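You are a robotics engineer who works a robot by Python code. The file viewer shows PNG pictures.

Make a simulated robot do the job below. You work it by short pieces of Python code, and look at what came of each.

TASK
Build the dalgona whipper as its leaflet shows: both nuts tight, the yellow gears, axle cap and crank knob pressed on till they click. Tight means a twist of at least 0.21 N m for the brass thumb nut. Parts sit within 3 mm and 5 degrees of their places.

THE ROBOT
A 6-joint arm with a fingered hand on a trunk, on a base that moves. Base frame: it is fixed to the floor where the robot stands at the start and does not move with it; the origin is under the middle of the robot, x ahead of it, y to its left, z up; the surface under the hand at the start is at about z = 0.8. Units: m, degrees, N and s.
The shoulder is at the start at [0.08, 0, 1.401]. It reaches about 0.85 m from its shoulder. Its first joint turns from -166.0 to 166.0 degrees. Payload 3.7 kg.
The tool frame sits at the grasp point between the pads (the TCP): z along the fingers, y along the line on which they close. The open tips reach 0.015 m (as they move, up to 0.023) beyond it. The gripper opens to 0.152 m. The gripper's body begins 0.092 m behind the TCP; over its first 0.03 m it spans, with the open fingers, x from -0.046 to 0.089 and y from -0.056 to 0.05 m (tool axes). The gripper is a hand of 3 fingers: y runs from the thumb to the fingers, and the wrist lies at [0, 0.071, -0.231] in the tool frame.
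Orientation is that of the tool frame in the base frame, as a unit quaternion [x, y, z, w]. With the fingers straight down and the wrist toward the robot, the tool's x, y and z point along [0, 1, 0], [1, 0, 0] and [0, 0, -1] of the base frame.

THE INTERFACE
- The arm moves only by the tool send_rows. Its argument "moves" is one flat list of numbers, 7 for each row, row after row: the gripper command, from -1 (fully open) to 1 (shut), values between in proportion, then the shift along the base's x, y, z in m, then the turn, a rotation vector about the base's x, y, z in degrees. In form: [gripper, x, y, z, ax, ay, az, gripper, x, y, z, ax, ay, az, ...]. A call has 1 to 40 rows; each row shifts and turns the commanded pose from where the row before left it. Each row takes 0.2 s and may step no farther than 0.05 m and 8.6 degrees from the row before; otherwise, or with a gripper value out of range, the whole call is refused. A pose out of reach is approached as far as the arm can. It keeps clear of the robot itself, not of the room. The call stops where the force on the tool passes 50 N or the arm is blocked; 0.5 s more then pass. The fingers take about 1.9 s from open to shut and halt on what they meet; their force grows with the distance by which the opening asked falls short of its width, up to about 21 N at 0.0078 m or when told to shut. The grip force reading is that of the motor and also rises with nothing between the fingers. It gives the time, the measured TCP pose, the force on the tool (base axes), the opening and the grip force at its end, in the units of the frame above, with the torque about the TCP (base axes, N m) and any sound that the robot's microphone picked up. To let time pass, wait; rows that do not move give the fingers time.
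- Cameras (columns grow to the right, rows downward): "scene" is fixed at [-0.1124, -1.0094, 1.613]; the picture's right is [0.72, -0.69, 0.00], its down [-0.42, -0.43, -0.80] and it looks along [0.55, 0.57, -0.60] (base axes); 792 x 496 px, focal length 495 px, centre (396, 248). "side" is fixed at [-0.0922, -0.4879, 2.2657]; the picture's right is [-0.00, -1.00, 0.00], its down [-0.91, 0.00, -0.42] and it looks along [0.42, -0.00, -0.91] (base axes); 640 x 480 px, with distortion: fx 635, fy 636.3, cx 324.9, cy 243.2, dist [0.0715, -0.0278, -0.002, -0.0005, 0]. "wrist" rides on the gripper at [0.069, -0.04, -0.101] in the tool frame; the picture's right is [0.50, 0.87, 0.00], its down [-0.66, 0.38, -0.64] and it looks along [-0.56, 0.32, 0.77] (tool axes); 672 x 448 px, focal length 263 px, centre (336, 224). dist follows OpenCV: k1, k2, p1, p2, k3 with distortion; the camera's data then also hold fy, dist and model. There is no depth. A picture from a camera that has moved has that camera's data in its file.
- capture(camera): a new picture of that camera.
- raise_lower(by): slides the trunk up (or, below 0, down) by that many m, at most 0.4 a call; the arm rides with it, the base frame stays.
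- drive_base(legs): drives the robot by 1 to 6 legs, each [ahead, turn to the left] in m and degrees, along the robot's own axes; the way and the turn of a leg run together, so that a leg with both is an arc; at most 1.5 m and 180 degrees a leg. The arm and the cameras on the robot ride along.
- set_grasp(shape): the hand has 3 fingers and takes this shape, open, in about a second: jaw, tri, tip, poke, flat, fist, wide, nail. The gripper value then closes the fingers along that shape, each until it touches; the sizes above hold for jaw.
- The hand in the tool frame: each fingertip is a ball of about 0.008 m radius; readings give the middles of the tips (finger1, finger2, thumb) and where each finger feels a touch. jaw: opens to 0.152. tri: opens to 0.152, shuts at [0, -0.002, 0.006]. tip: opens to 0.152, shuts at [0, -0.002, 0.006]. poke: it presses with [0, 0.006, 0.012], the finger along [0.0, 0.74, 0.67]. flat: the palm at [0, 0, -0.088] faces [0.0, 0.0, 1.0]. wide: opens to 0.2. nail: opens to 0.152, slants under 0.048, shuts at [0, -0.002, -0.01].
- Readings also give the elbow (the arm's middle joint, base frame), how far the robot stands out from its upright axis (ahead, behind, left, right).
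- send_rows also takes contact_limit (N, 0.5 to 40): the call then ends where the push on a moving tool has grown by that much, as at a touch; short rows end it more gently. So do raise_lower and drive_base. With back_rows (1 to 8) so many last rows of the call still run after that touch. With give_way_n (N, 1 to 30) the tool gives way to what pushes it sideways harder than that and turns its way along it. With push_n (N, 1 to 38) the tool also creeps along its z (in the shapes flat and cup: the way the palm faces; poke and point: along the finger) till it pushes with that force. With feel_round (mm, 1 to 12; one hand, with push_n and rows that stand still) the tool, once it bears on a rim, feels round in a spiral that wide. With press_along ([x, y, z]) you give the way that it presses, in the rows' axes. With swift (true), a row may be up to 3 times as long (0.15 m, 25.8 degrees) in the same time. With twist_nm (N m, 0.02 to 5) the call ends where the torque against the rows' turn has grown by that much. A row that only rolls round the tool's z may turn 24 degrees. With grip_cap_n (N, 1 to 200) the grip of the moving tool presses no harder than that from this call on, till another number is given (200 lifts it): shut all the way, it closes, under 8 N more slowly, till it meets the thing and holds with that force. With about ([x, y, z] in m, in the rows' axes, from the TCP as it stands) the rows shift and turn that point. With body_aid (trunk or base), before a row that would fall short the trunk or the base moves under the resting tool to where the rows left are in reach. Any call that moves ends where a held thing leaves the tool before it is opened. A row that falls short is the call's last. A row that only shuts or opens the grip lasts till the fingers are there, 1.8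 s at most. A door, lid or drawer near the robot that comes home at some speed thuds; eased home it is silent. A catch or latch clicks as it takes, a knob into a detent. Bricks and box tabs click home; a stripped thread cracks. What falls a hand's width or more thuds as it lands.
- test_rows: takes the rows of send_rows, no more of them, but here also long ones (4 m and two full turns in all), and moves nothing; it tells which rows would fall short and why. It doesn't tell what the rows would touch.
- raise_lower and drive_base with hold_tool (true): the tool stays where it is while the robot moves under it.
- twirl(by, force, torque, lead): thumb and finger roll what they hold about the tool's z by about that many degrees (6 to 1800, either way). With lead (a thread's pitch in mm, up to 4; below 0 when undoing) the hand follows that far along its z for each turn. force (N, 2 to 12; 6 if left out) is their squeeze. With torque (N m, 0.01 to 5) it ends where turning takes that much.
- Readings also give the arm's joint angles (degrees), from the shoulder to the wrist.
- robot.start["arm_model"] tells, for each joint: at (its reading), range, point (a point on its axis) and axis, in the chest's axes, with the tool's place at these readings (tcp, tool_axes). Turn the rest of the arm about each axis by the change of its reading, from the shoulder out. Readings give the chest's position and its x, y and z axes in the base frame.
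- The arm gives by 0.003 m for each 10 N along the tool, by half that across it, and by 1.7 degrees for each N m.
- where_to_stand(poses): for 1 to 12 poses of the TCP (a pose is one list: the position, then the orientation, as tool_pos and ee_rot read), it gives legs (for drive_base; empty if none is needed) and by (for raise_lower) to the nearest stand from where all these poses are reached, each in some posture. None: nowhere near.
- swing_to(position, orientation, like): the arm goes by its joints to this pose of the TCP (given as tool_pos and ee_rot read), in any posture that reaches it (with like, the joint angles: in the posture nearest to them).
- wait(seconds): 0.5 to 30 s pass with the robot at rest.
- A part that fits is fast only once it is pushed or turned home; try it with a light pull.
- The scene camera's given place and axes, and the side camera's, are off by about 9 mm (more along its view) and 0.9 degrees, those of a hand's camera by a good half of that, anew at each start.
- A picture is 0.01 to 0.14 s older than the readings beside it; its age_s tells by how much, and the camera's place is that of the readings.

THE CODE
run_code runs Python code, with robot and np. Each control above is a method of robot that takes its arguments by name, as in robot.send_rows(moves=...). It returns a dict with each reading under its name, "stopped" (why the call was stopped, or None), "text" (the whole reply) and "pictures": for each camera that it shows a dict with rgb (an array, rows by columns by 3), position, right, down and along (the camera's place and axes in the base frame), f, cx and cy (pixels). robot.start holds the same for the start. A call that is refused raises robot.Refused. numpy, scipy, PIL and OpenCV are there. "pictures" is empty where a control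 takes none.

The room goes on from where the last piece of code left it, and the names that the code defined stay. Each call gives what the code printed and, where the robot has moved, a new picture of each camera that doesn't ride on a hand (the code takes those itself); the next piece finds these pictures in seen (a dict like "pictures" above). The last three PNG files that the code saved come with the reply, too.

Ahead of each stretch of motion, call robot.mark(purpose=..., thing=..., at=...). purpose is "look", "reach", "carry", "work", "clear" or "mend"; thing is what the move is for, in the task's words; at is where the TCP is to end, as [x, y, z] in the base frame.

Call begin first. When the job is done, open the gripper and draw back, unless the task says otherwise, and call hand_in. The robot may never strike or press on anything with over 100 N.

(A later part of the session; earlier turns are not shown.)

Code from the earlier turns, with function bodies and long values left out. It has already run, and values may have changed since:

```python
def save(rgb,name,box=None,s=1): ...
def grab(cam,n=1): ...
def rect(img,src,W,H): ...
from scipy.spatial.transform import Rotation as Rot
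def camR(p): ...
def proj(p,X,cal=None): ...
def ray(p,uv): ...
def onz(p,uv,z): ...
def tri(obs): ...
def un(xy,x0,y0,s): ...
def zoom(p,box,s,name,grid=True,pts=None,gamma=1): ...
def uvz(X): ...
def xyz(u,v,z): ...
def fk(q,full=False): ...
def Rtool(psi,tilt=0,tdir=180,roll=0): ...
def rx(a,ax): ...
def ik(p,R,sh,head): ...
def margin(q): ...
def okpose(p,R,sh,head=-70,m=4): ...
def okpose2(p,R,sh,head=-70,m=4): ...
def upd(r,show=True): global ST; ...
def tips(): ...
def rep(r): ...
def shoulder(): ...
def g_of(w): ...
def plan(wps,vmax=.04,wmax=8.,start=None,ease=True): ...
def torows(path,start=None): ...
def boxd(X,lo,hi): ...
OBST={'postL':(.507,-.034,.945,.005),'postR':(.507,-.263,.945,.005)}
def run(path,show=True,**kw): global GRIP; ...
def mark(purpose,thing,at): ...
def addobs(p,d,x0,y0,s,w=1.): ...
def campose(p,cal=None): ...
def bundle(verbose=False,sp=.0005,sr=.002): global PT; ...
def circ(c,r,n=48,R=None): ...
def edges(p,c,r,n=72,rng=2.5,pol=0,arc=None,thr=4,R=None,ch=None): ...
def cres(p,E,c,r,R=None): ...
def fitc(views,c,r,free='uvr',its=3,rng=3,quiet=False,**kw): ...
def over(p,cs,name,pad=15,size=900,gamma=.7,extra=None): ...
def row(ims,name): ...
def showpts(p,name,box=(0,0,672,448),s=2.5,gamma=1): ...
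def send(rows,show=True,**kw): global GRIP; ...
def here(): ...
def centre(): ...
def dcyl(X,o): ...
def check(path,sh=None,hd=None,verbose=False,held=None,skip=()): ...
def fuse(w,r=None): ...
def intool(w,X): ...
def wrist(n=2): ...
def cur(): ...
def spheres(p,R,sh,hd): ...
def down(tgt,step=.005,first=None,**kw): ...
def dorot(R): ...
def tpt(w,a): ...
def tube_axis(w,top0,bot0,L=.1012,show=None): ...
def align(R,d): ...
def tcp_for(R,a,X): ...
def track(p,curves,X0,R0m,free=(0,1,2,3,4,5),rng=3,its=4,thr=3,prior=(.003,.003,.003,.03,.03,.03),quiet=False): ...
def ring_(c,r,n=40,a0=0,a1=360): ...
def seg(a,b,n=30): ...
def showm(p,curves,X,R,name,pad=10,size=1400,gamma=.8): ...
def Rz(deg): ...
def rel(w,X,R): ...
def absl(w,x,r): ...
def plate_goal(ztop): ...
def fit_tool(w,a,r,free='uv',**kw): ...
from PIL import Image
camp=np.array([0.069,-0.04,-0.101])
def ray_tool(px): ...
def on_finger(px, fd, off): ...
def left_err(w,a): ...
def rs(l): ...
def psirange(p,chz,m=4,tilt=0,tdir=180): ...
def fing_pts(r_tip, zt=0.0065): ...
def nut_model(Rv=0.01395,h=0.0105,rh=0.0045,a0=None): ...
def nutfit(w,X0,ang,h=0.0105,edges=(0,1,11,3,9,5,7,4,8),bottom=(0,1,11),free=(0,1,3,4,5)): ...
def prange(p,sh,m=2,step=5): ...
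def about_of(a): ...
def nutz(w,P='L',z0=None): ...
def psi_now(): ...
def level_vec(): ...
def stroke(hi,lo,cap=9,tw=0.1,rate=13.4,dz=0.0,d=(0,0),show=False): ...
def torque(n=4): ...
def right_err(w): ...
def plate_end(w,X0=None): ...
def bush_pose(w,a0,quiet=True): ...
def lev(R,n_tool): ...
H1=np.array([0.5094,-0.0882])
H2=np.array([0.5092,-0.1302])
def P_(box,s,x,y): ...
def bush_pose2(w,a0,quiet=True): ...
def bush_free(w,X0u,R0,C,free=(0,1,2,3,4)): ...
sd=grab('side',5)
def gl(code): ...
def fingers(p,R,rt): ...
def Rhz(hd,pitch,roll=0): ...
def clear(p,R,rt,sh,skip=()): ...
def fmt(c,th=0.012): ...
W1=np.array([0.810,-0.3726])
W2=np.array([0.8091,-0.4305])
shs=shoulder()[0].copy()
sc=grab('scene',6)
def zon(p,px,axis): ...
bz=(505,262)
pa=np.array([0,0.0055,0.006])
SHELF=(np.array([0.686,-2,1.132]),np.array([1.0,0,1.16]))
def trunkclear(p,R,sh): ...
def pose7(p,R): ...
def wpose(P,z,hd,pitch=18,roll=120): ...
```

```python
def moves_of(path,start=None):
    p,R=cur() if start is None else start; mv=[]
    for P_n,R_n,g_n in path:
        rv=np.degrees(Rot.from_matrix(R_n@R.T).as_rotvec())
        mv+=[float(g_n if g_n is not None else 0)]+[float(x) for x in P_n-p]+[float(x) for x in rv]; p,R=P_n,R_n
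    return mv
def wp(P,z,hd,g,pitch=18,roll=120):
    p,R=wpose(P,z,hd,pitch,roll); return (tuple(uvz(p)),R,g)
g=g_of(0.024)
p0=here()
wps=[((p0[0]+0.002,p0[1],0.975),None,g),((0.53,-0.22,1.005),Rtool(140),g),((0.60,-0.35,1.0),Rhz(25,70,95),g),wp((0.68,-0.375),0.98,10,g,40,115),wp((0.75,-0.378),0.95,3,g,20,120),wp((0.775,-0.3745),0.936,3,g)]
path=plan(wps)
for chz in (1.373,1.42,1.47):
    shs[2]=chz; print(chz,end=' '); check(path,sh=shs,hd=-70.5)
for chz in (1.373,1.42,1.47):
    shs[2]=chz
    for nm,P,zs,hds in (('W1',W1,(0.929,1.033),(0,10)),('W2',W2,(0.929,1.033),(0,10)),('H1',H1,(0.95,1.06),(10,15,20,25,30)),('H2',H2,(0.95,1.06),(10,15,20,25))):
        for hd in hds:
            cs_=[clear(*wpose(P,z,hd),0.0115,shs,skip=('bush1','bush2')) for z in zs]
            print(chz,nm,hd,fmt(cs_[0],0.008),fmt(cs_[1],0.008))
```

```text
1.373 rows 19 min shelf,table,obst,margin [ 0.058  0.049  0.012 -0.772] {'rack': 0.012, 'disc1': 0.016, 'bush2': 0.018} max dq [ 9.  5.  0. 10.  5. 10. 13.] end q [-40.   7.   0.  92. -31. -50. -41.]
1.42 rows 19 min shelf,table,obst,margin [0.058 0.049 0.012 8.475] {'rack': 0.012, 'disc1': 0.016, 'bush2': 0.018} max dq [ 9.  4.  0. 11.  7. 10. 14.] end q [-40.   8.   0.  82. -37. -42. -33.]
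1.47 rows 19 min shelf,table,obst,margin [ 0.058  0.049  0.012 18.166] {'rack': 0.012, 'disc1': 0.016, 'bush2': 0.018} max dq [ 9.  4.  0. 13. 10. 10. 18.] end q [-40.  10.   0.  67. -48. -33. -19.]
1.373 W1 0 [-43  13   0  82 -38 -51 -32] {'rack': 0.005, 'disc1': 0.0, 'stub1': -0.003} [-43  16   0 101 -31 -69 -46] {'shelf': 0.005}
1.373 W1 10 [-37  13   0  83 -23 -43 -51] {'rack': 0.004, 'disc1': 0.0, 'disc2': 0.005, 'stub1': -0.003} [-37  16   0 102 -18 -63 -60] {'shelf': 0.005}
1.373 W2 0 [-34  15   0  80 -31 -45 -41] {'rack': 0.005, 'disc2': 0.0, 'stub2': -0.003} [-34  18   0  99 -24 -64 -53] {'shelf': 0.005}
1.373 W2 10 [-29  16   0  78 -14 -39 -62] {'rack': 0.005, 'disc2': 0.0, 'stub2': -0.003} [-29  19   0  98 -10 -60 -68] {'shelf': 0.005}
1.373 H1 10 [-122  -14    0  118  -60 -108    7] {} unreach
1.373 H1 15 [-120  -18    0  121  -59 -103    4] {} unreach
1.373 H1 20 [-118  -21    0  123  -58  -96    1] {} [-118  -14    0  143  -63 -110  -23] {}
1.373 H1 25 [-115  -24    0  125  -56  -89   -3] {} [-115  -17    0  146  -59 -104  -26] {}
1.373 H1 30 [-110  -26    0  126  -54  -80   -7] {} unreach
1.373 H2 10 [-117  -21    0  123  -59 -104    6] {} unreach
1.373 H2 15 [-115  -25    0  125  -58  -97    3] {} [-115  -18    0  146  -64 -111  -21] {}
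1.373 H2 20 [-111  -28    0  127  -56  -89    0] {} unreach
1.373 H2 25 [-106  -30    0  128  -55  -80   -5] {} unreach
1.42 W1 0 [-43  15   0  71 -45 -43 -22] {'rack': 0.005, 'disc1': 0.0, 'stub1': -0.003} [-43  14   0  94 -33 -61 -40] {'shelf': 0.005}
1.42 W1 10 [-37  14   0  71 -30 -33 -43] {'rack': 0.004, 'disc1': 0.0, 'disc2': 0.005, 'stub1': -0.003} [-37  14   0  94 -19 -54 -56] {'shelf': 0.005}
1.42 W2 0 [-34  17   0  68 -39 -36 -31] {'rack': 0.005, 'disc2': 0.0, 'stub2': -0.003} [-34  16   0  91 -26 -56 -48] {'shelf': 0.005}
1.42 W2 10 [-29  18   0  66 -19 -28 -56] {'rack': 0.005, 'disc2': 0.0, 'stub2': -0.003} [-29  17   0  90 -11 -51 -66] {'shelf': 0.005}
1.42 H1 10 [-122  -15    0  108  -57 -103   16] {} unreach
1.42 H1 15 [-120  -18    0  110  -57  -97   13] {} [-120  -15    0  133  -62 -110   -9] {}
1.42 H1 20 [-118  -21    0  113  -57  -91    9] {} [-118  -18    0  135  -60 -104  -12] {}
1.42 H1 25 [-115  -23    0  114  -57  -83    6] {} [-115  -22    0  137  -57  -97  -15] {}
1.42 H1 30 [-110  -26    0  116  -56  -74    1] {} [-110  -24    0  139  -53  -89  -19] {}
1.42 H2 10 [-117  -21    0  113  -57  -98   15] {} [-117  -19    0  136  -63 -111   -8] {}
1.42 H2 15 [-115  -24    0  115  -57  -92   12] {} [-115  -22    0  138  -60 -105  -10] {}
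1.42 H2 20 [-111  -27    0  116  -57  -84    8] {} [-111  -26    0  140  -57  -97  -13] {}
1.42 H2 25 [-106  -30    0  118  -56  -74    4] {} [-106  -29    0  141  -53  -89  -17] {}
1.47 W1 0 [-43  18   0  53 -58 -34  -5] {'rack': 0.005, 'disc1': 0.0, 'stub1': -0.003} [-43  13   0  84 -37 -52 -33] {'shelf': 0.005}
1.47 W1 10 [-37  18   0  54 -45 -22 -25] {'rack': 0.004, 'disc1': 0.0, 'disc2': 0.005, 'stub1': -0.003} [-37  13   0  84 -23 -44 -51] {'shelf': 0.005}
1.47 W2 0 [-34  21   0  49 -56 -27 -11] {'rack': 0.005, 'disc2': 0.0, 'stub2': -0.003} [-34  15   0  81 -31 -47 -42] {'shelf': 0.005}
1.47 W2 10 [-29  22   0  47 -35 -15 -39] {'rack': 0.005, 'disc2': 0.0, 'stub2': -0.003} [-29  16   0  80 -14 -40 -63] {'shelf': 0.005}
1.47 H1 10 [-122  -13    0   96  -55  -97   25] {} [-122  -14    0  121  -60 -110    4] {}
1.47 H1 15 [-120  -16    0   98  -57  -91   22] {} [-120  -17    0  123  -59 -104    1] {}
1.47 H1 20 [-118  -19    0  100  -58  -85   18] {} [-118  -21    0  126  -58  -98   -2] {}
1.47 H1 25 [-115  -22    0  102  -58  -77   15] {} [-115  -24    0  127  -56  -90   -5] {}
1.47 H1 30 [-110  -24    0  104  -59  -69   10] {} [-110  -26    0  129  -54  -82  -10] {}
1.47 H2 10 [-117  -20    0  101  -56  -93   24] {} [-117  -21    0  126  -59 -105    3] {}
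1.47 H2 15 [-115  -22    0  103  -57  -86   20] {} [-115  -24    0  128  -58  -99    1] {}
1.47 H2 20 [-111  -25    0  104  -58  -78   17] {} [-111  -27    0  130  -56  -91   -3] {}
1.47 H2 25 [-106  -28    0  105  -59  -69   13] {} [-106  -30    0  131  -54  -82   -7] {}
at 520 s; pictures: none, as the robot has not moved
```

```python
mark('clear','second white bushing',(p0[0],p0[1],p0[2]+0.07))
upd(robot.raise_lower(by=0.07))
wbb=wrist(3)
c=fitc([wbb],(H2[0],H2[1],0.9325),0.0207,free='uvz'); c=fitc([wbb],(H1[0],H1[1],0.9325),0.0207,free='uvz')
zoom(wbb,(250,60,400,230),6,'z.png',grid=False,gamma=0.7)
wps=[((0.535,-0.23,1.01),Rtool(138),g),((0.60,-0.35,1.0),Rhz(25,70,95),g),wp((0.68,-0.375),0.98,10,g,40,115),wp((0.745,-0.376),0.952,3,g,20,120),wp((0.775,-0.3745),0.937,3,g)]
path=plan(wps); check(path)
print(robot.test_rows(moves=moves_of(path))['text'][:500])
ext=[(*wpose(W1,0.929,3),g),(*wpose(W1,1.033,3),g),(*wpose((0.66,-0.33),1.04,10),g),(*wpose((0.57,-0.2),1.06,20),g),(*wpose(H1,1.06,24),g),(*wpose(H1,0.95,24),g),(*wpose(H2,0.99,20),g),(*wpose(H2,1.06,20),g),(*wpose(H2,0.95,20),g)]
print(robot.test_rows(moves=moves_of(path+ext))['text'][:800])
```

```text
t 521.5 stop None | uvz [ 0.4771 -0.1263  1.0114] psi 167.9 zaxis [ 0.107 -0.005 -0.994] F [ 0.2 -0.  -0.7] T [-0.007  0.019  0.   ] w 0.0197 gf 0.0 q [-94.3, -6.4, 0.0, 134.7, -36.6, -96.3, -138.1] ch 1.442
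    fingertips: [[0.0165, 0.0097, 0.0061], [-0.0148, 0.0091, 0.0063], [0.0005, -0.018, 0.0065]]
fit [ 0.5099 -0.1301  0.9319  0.0207] n [72] med res 0.10
fit [ 0.5092 -0.0888  0.9327  0.0207] n [40] med res 0.11
rows 19 min shelf,table,obst,margin [ 0.058  0.05   0.013 12.244] {'rack': 0.013, 'disc1': 0.016} max dq [ 8.  4.  0. 12.  7.  9. 14.] end q [-40.   8.   0.  76. -41. -38. -28.]
every row is in reach
fingertips at the last pose, as now bent (base frame): [[0.598, -0.606, 0.934], [0.602, -0.623, 0.96], [0.589, -0.636, 0.935]]
every row is in reach
fingertips at the last pose, as now bent (base frame): [[0.43, -0.284, 0.947], [0.438, -0.299, 0.973], [0.43, -0.315, 0.948]]
at 522 s; pictures: scene, side, z.png
```

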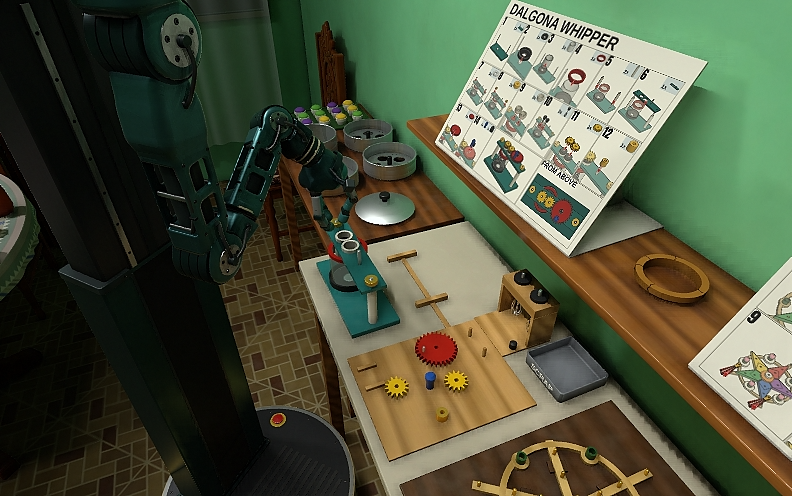

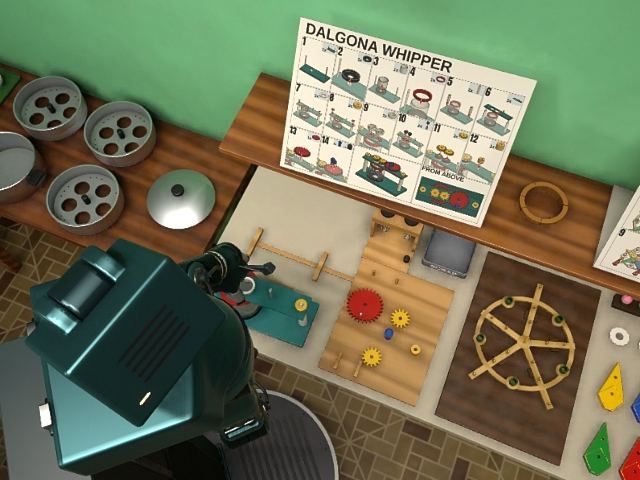

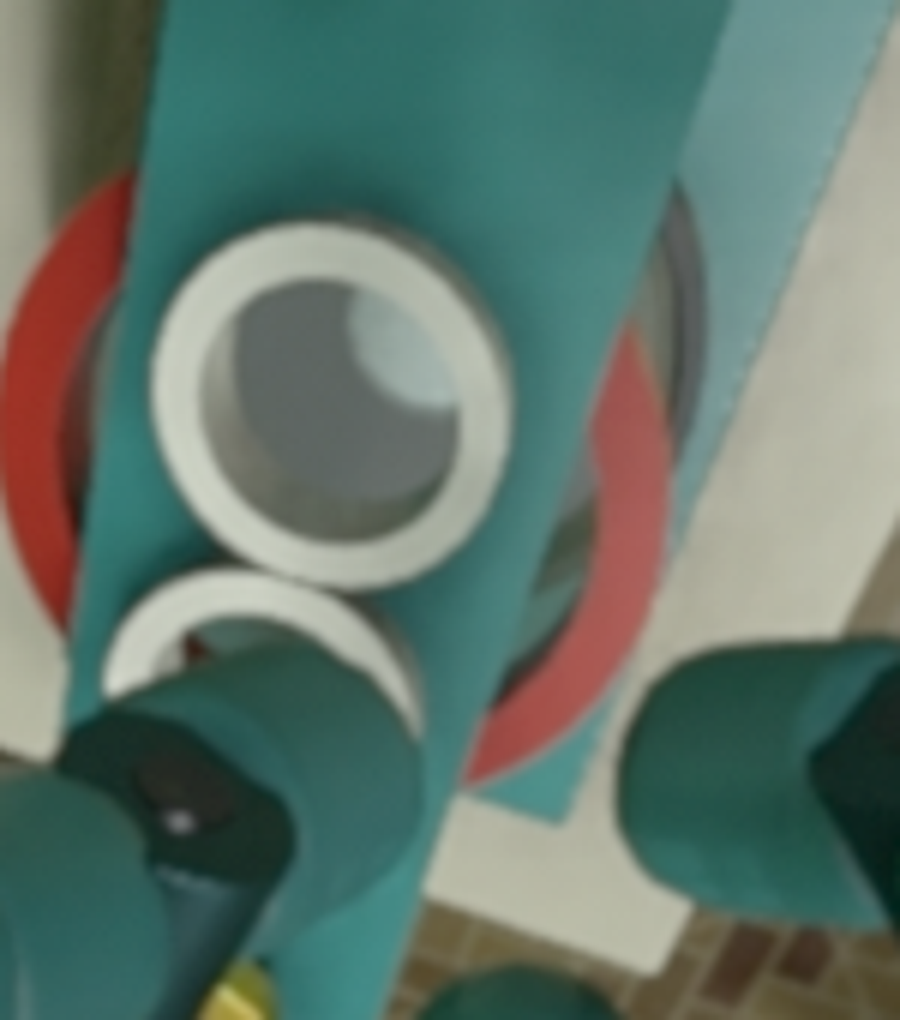

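```python
mark('reach','first whisk',tuple(uvz(wpose(W1,0.929,3)[0])))
run(path)
w=wrist(3); ww1=w
def save_flip(w,name,box=None,s=2,gamma=0.8):
    im=np.clip(w['rgb'],0,255)/255.
    im=Image.fromarray((im**gamma*255).astype(np.uint8))
    if box: im=im.crop(box)
    im.resize((im.width*s,im.height*s),Image.LANCZOS).save(name)
save_flip(w,'w.png')
for z in (0.911,0.9195,0.9328): print(z,np.round(proj(w,xyz(W1[0],W1[1],z)),1))
```

```text
t 526.0 stop None | uvz [ 0.7706 -0.3738  0.946 ] psi 83.0 zaxis [ 0.95   0.05  -0.307] F [ 0.  -0.1 -0.6] T [0.025 0.02  0.04 ] w 0.0235 gf 0.1 q [-40.3, 8.3, 0.0, 76.3, -40.8, -38.3, -28.0] ch 1.442
    fingertips: [[0.0182, 0.0097, 0.0063], [-0.0175, 0.01, 0.006], [0.0002, -0.0197, 0.0065]]
    joints allow a turn about the tool's z of: [250.0, -70.0]
0.911 [334.3 135.8]
0.9195 [334.4 151.1]
0.9328 [334.5 173.8]
at 526 s; pictures: scene, side, w.png
```

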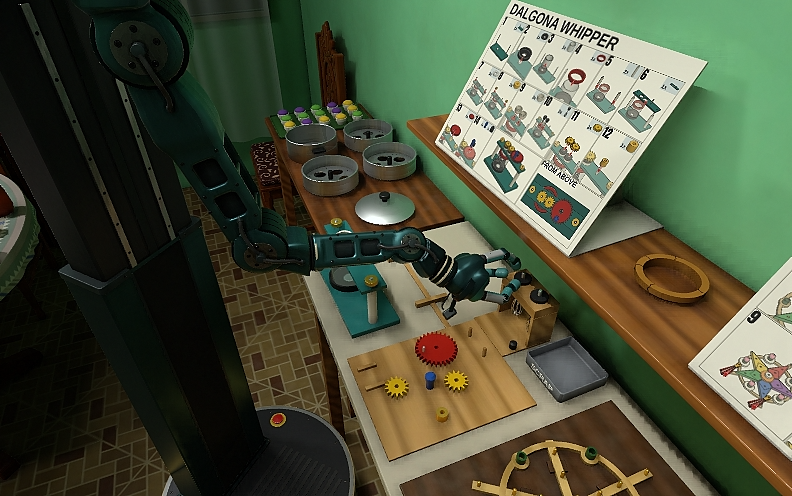

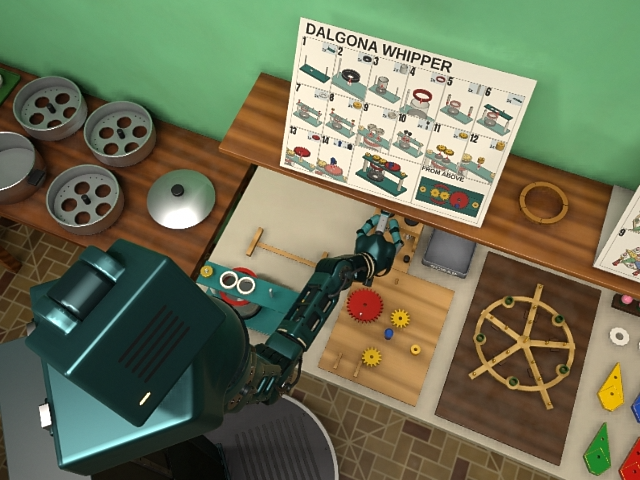

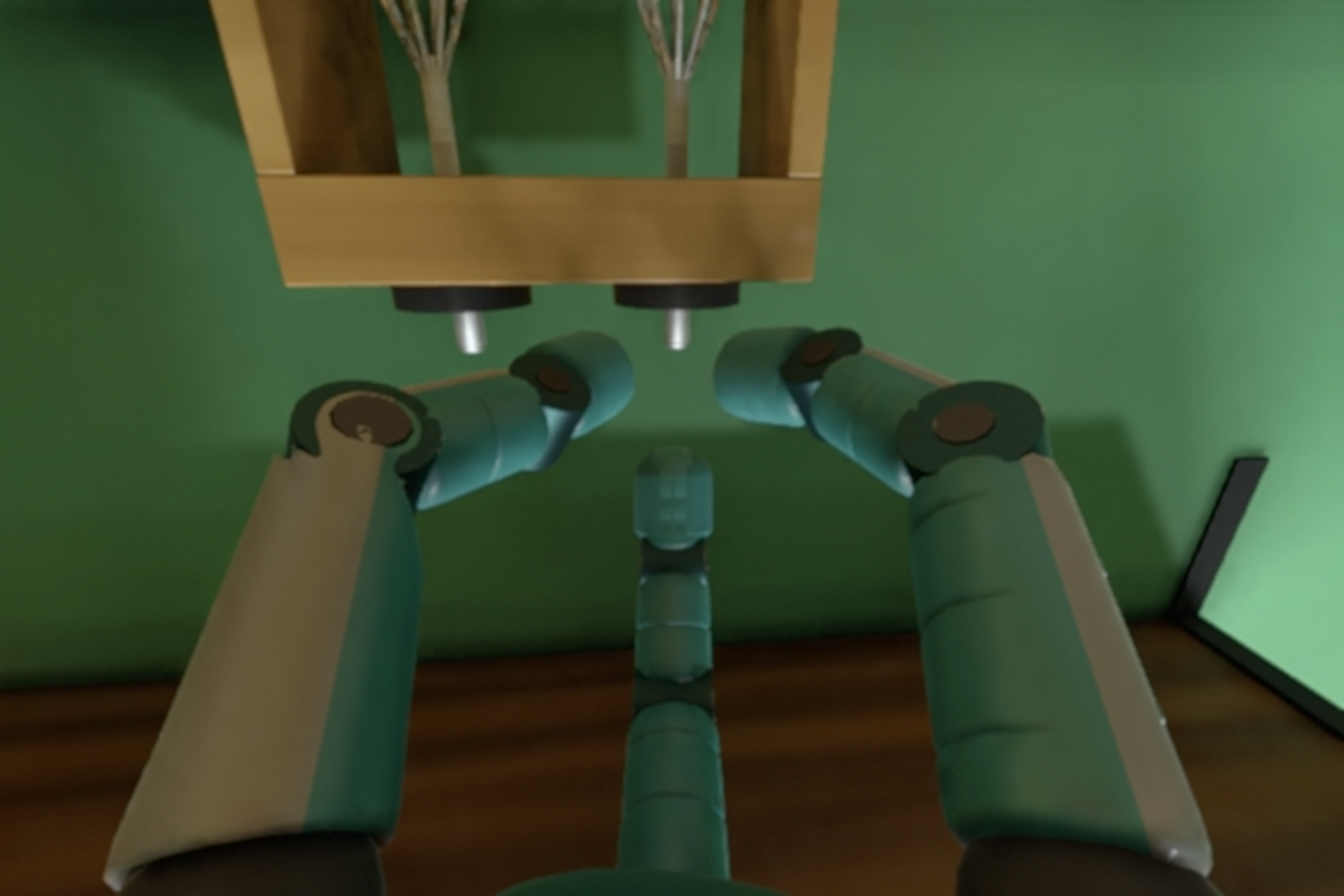

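```python
save_flip(w,'z.png',(300,130,380,185),14,0.7)
def onu(p,px,u):
    cam=np.array(p['position']); d=np.array(p['right'])*(px[0]-p['cx'])/p['f']+np.array(p['down'])*(px[1]-p['cy'])/p['f']+np.array(p['along'])
    c_=uvz(cam); d_=uvz(d); return np.round(c_+d_*(u-c_[0])/d_[0],4)
print('cam',uvz(np.array(w['position'])))
s1=uvz(tri([(w,(338.9,173.6)),(sc,P_(bz,18,333,207))])); s2=uvz(tri([(w,(235.6,175.3)),(sc,P_(bz,18,640,512))])); print(s1,s2)
for u_ in (0.806,0.810): print(onu(w,(338.9,173.6),u_),onu(w,(235.6,175.3),u_),'disc edges',onu(w,(307.2,150),u_),onu(w,(369.3,150),u_))
print('disc top front',onu(w,(338.5,154),0.789),'board top',onu(w,(338.5,141),0.782),'board bottom',onu(w,(338.5,89),0.782))
print('shelf/wall',onu(w,(230,329),0.912),onu(w,(440,317),0.912),onu(w,(20,343),0.90))
print('rack corners',onu(w,(142.5,143),0.7799),onu(w,(406,140),0.783))
```

```text
cam [ 0.6504 -0.3802  0.8997]
[ 0.8105 -0.3709  0.9321] [ 0.8097 -0.4312  0.933 ]
[ 0.806  -0.37    0.9307] [ 0.806  -0.4304  0.9312] disc edges [ 0.806  -0.3882  0.9171] [ 0.806  -0.3525  0.9172]
[ 0.81   -0.3698  0.9315] [ 0.81   -0.4317  0.932 ] disc edges [ 0.81   -0.3885  0.9175] [ 0.81   -0.3518  0.9177]
disc top front [ 0.789  -0.3714  0.9173] board top [ 0.782  -0.3719  0.9103] board bottom [ 0.782 -0.372  0.888]
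shelf/wall [ 0.912  -0.4983  1.145 ] [ 0.912  -0.2313  1.1384] [ 0.9    -0.7329  1.1426]
rack corners [ 0.7799 -0.4615  0.9108] [ 0.783  -0.3387  0.91  ]
at 526 s; pictures: z.png
```

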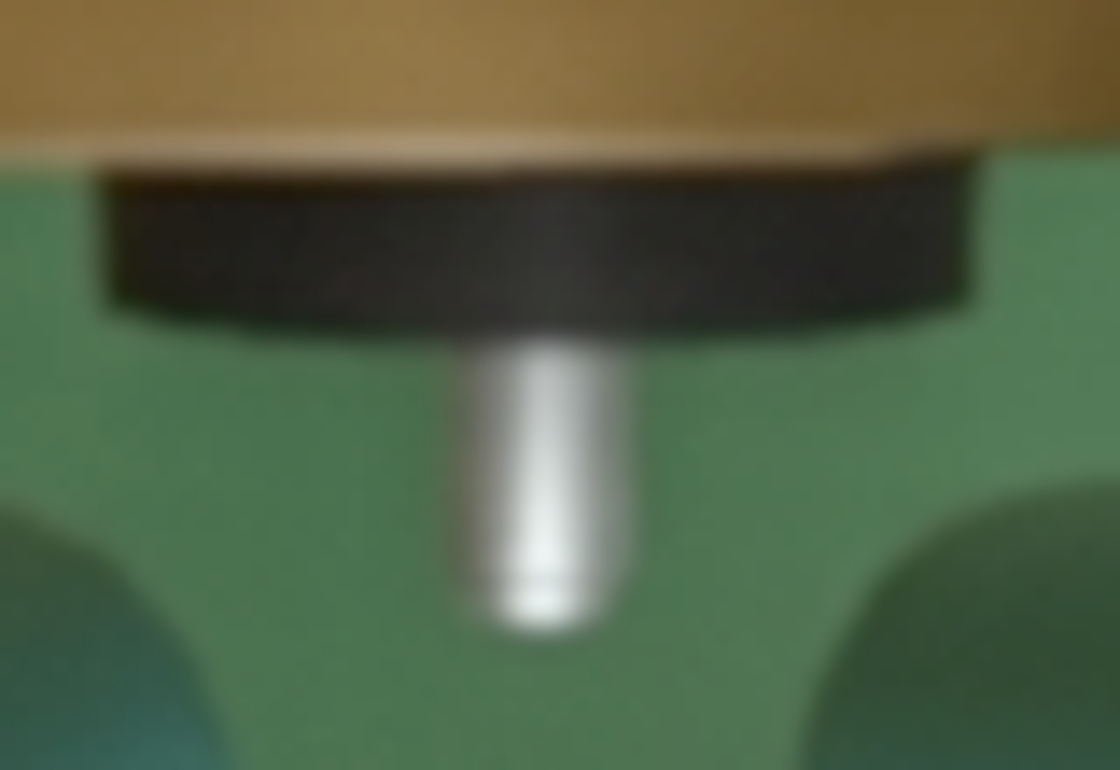

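```python
SHELF=(np.array([0.686,-2,1.137]),np.array([1.0,0,1.16]))
W1=np.array([0.8102,-0.3702]); W2=np.array([0.8095,-0.4314])
OBST.update(disc1=(W1[0],W1[1],0.9177,0.0185),disc2=(W2[0],W2[1],0.9177,0.0185),stub1=(W1[0],W1[1],0.932,0.004),stub2=(W2[0],W2[1],0.932,0.004))
def amid(rt): return np.array([0.866*0.5*rt,-0.25*rt,0.006])
g=g_of(0.017)
A=np.array(tpt(w,amid(0.0165))); d=np.array([W1[0]-0.0008,W1[1],0.9315])-A; print(A,d)
send([(g,(d[0]*0.35,d[1]*0.6,d[2]*0.3)),(g,(d[0]*0.35,d[1]*0.4,d[2]*0.4)),(g,(d[0]*0.2,0,d[2]*0.3)),(g,(d[0]*0.1,0,0))],contact_limit=3)
w=wrist(3); save_flip(w,'z.png',(280,140,392,240),9,0.7)
print('mid',tpt(w,amid(0.0165)))
```

```text
[ 0.773  -0.3735  0.935 ] [ 0.0364  0.0033 -0.0035]
t 527.9 stop None | uvz [ 0.8083 -0.3702  0.9401] psi 83.0 zaxis [ 0.95   0.05  -0.307] F [-0.8  0.2  0. ] T [0.   0.   0.03] w 0.0176 gf 0.0 q [-41.7, 15.2, 0.0, 65.5, -45.4, -36.5, -22.1] ch 1.442
    fingertips: [[0.0141, 0.0077, 0.0061], [-0.0146, 0.0083, 0.0054], [0.0, -0.0174, 0.0055]]
    joints allow a turn about the tool's z of: [170.0, -70.0]
mid [ 0.8106 -0.3701  0.9302]
at 528 s; pictures: scene, side, z.png
```

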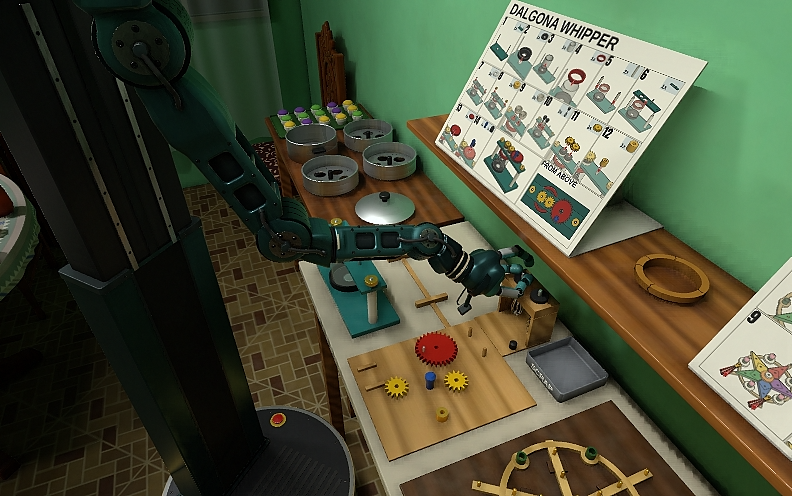

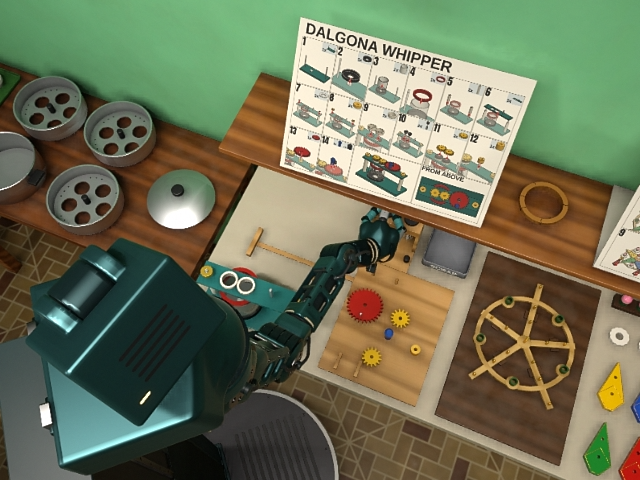

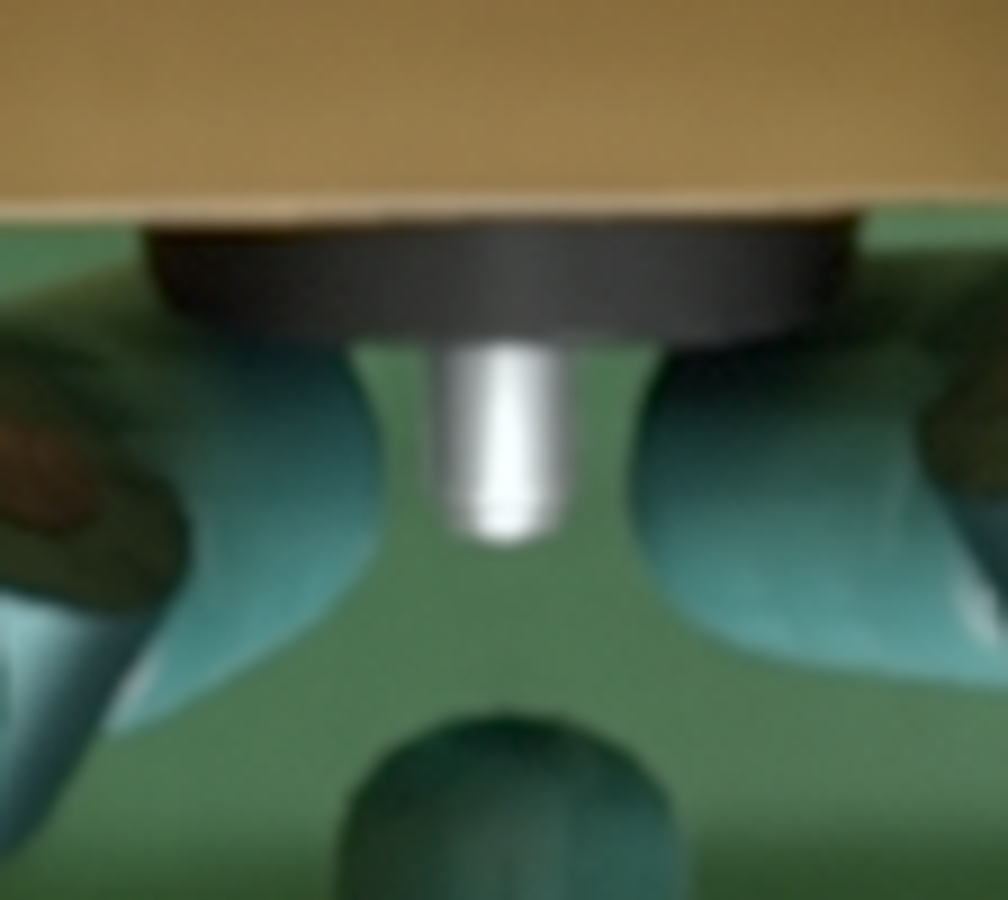

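```python
send([(None,(-0.0015,0,-0.001))]+[(None,(0,0,-0.001))]*3,contact_limit=1.8)
w=wrist(2); save_flip(w,'z.png',(280,140,392,240),9,0.7)
print('mid',tpt(w,amid(0.0165)))
```

```text
t 529.6 stop stopped in row 4: the force on the tool changed by as much as was asked; the commanded pose now lies on the row's line, as far along as the tool got | uvz [ 0.8043 -0.3706  0.9382] psi 83.0 zaxis [ 0.95   0.051 -0.31 ] F [0.2 0.2 0.9] T [0.041 0.005 0.01 ] w 0.0174 gf 0.0 q [-41.6, 15.1, 0.0, 65.3, -45.7, -36.1, -21.7] ch 1.442
    fingertips: [[0.0141, 0.0077, 0.0061], [-0.0146, 0.0083, 0.0054], [0.0, -0.0174, 0.0055]]
    touch: [[0.0239, 0.005, 0.0053], -, -]
    joints allow a turn about the tool's z of: [160.0, -70.0]
    stopped in row 4: the force on the tool changed by as much as was asked; the commanded pose now lies on the row's line, as far along as the tool got
mid [ 0.8076 -0.3704  0.9283]
at 530 s; pictures: scene, side, z.png
```

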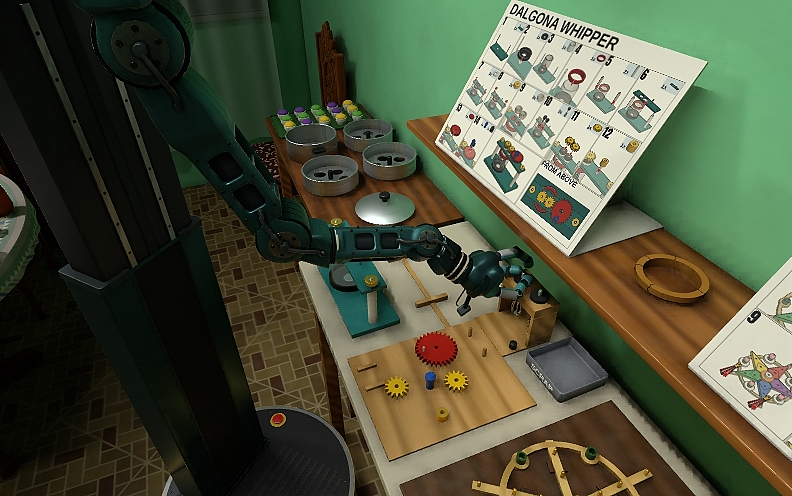

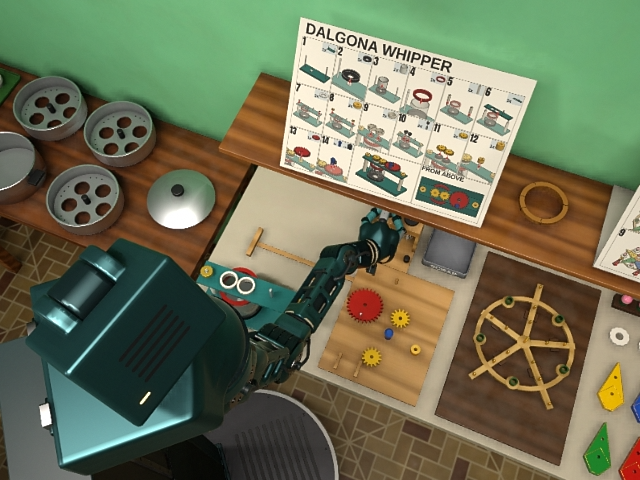

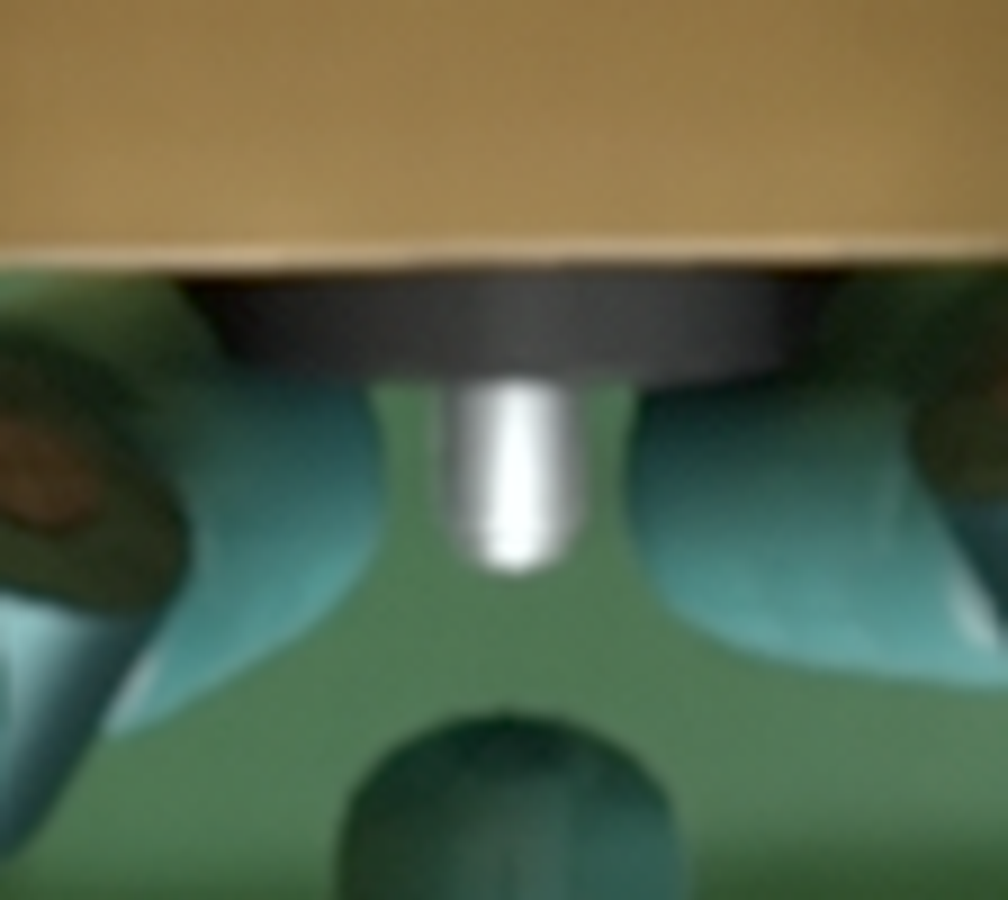

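```python
send([(g_of(0.011),(0.0006,0.0003,-0.0012)),(1,(0,0,-0.0004)),(1,(0,0,0)),(1,(0,0,0))],grip_cap_n=12)
w0=wrist(1); save_flip(w0,'z0.png',(280,140,392,240),9,0.7)
mark('carry','first whisk into left bushing',tuple(uvz(wpose(H1,0.95,24)[0])))
send([(None,(0,0,0.004))]*3,contact_limit=5)
w=wrist(2); save_flip(w,'z.png',(280,140,392,240),9,0.7)
```

```text
t 530.9 stop None | uvz [ 0.8067 -0.37    0.9379] psi 83.0 zaxis [ 0.95   0.051 -0.31 ] F [-1.4  0.2  0.1] T [-0.004  0.009  0.   ] w 0.0122 gf 5.4 q [-41.6, 15.3, 0.0, 64.7, -46.0, -35.9, -21.3] ch 1.442
    mean force: [-0.97, 0.73, 0.35]
    fingertips: [[0.0095, 0.0049, 0.0041], [-0.0072, 0.0042, 0.0028], [0.0007, -0.0122, 0.0046]]
    touch: [[0.0095, 0.0003, 0.0043], -, [0.0024, -0.0055, 0.0078]]
    joints allow a turn about the tool's z of: [160.0, -70.0]
t 532.3 stop stopped in row 3: the held thing left the tool; the commanded pose is now the measured one | uvz [ 0.8066 -0.3711  0.95  ] psi 83.0 zaxis [ 0.95   0.051 -0.31 ] F [ 0.3 -0.2  0.7] T [ 0.    0.   -0.01] w 0.0 gf 4.5 q [-41.6, 14.6, 0.0, 68.5, -43.2, -38.1, -24.9] ch 1.442
    fingertips: [[0.0079, 0.0044, 0.0065], [-0.0079, 0.0045, 0.006], [0.0002, -0.0083, 0.0079]]
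    joints allow a turn about the tool's z of: [190.0, -70.0]
    stopped in row 3: the held thing left the tool; the commanded pose is now the measured one
at 532 s; pictures: scene, side, z0.png, z.png
```

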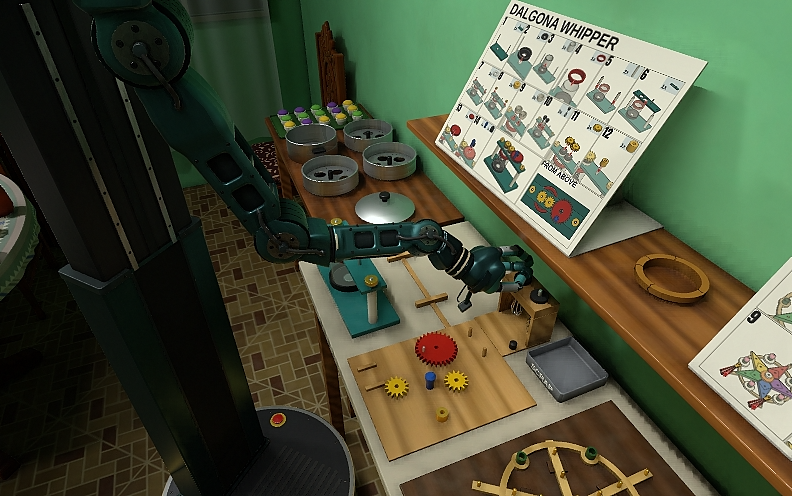

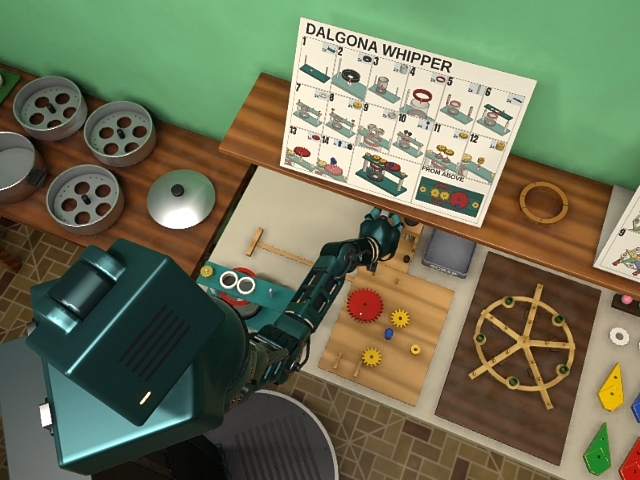

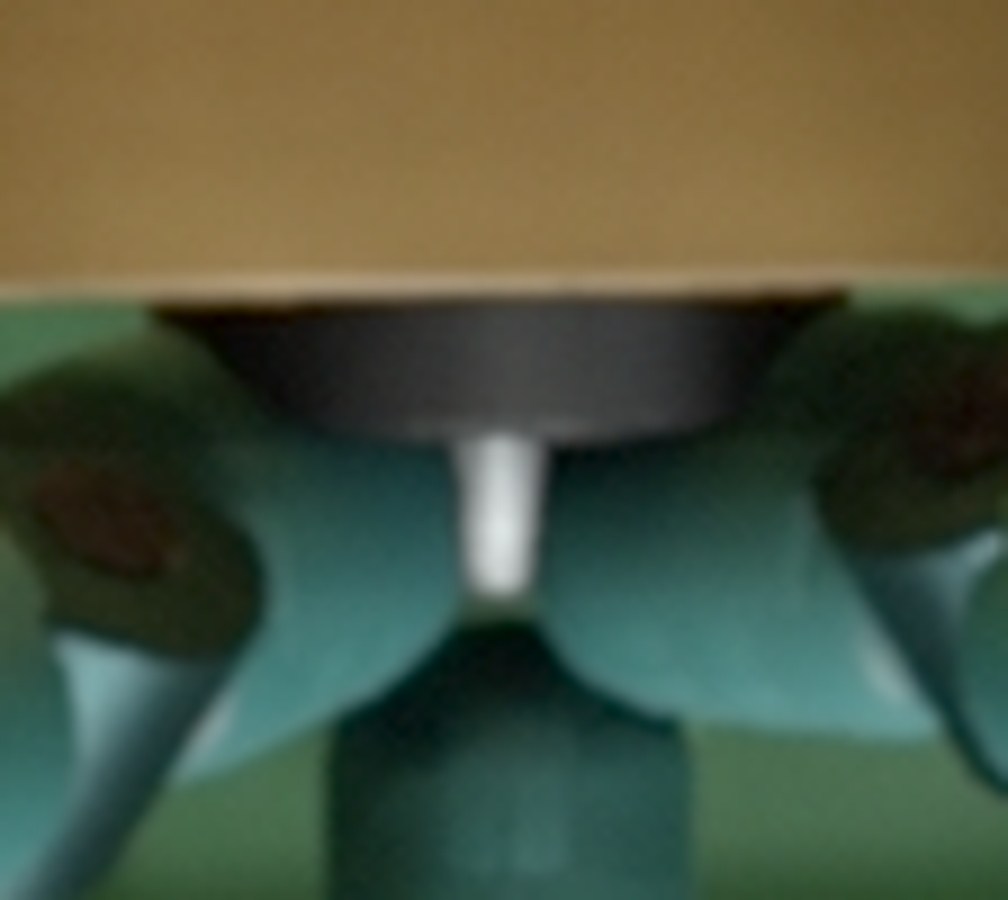

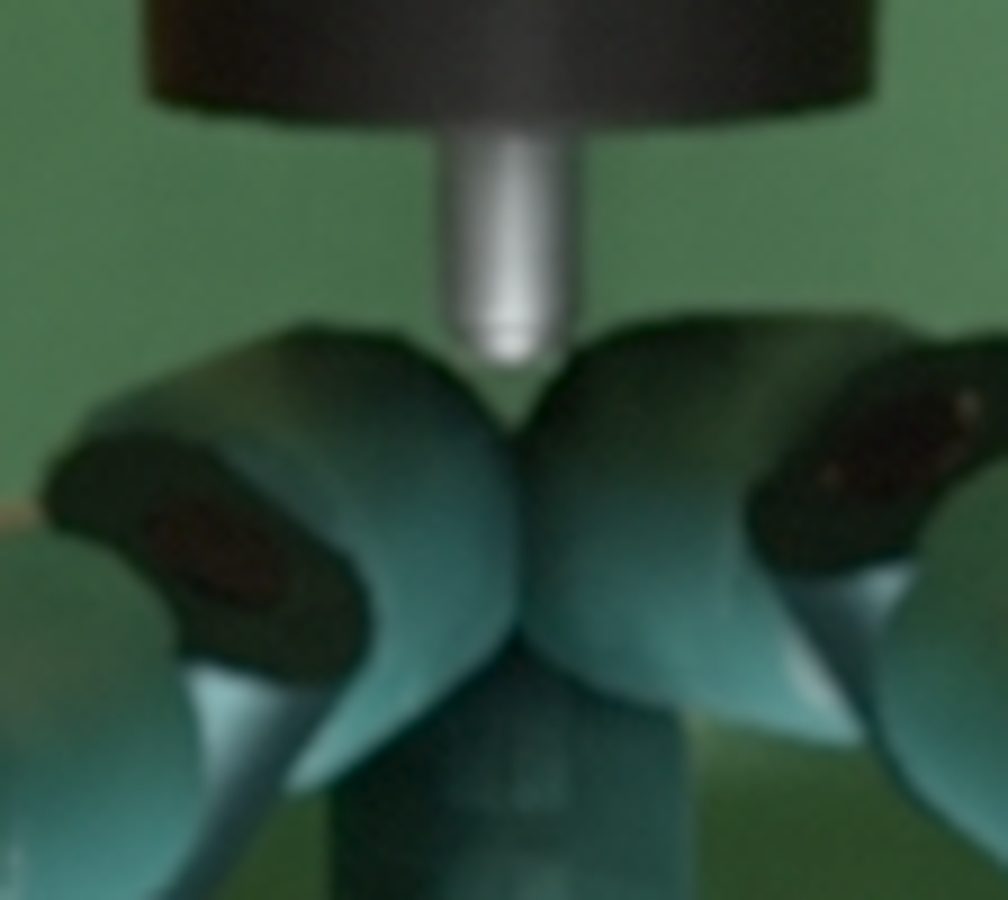

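```python
mark('mend','first whisk, slipped from the pinch',(0.8094,-0.370,0.935))
g=g_of(0.016)
send([(g,(0.0025,0.0009,0)),(g,(0,0,-0.005)),(g,(0,0,-0.004))],grip_cap_n=200)
send([(g_of(0.012),(0,0,0))],show=False)
send([(None,(0,0,0))]*7,push_n=2.5,press_along=[0,0,-1])
w=wrist(2); save_flip(w,'z.png',(280,140,392,240),9,0.7)
print('mid',tpt(w,amid(0.014)),'tcp',tpt(w,np.zeros(3)))
```

```text
t 533.4 stop None | uvz [ 0.8094 -0.3693  0.9406] psi 83.0 zaxis [ 0.95   0.05  -0.307] F [0.3 0.1 0.1] T [ 0.009  0.004 -0.01 ] w 0.016 gf 0.2 q [-42.0, 15.6, 0.0, 65.1, -45.5, -36.6, -21.8] ch 1.442
    fingertips: [[0.0141, 0.008, 0.0061], [-0.0139, 0.0084, 0.0064], [0.0, -0.0162, 0.006]]
    joints allow a turn about the tool's z of: [170.0, -70.0]
t 535.8 stop None | uvz [ 0.8096 -0.369   0.9379] psi 83.1 zaxis [ 0.951  0.051 -0.305] F [-1.2  0.2  2.2] T [-0.012  0.06   0.01 ] w 0.0124 gf 0.0 q [-41.9, 16.0, 0.0, 63.4, -46.8, -35.6, -20.2] ch 1.442
    mean force: [0.01, 0.15, 0.68]
    fingertips: [[0.0119, 0.0075, 0.006], [-0.0127, 0.0076, 0.0058], [0.0006, -0.0149, 0.0052]]
    touch: [[0.0243, 0.0065, 0.0022], -, [0.005, -0.0186, 0.008]]
    joints allow a turn about the tool's z of: [160.0, -70.0]
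mid [ 0.8126 -0.3691  0.9284] tcp [ 0.809  -0.3693  0.9369]
at 536 s; pictures: scene, side, z.png
```

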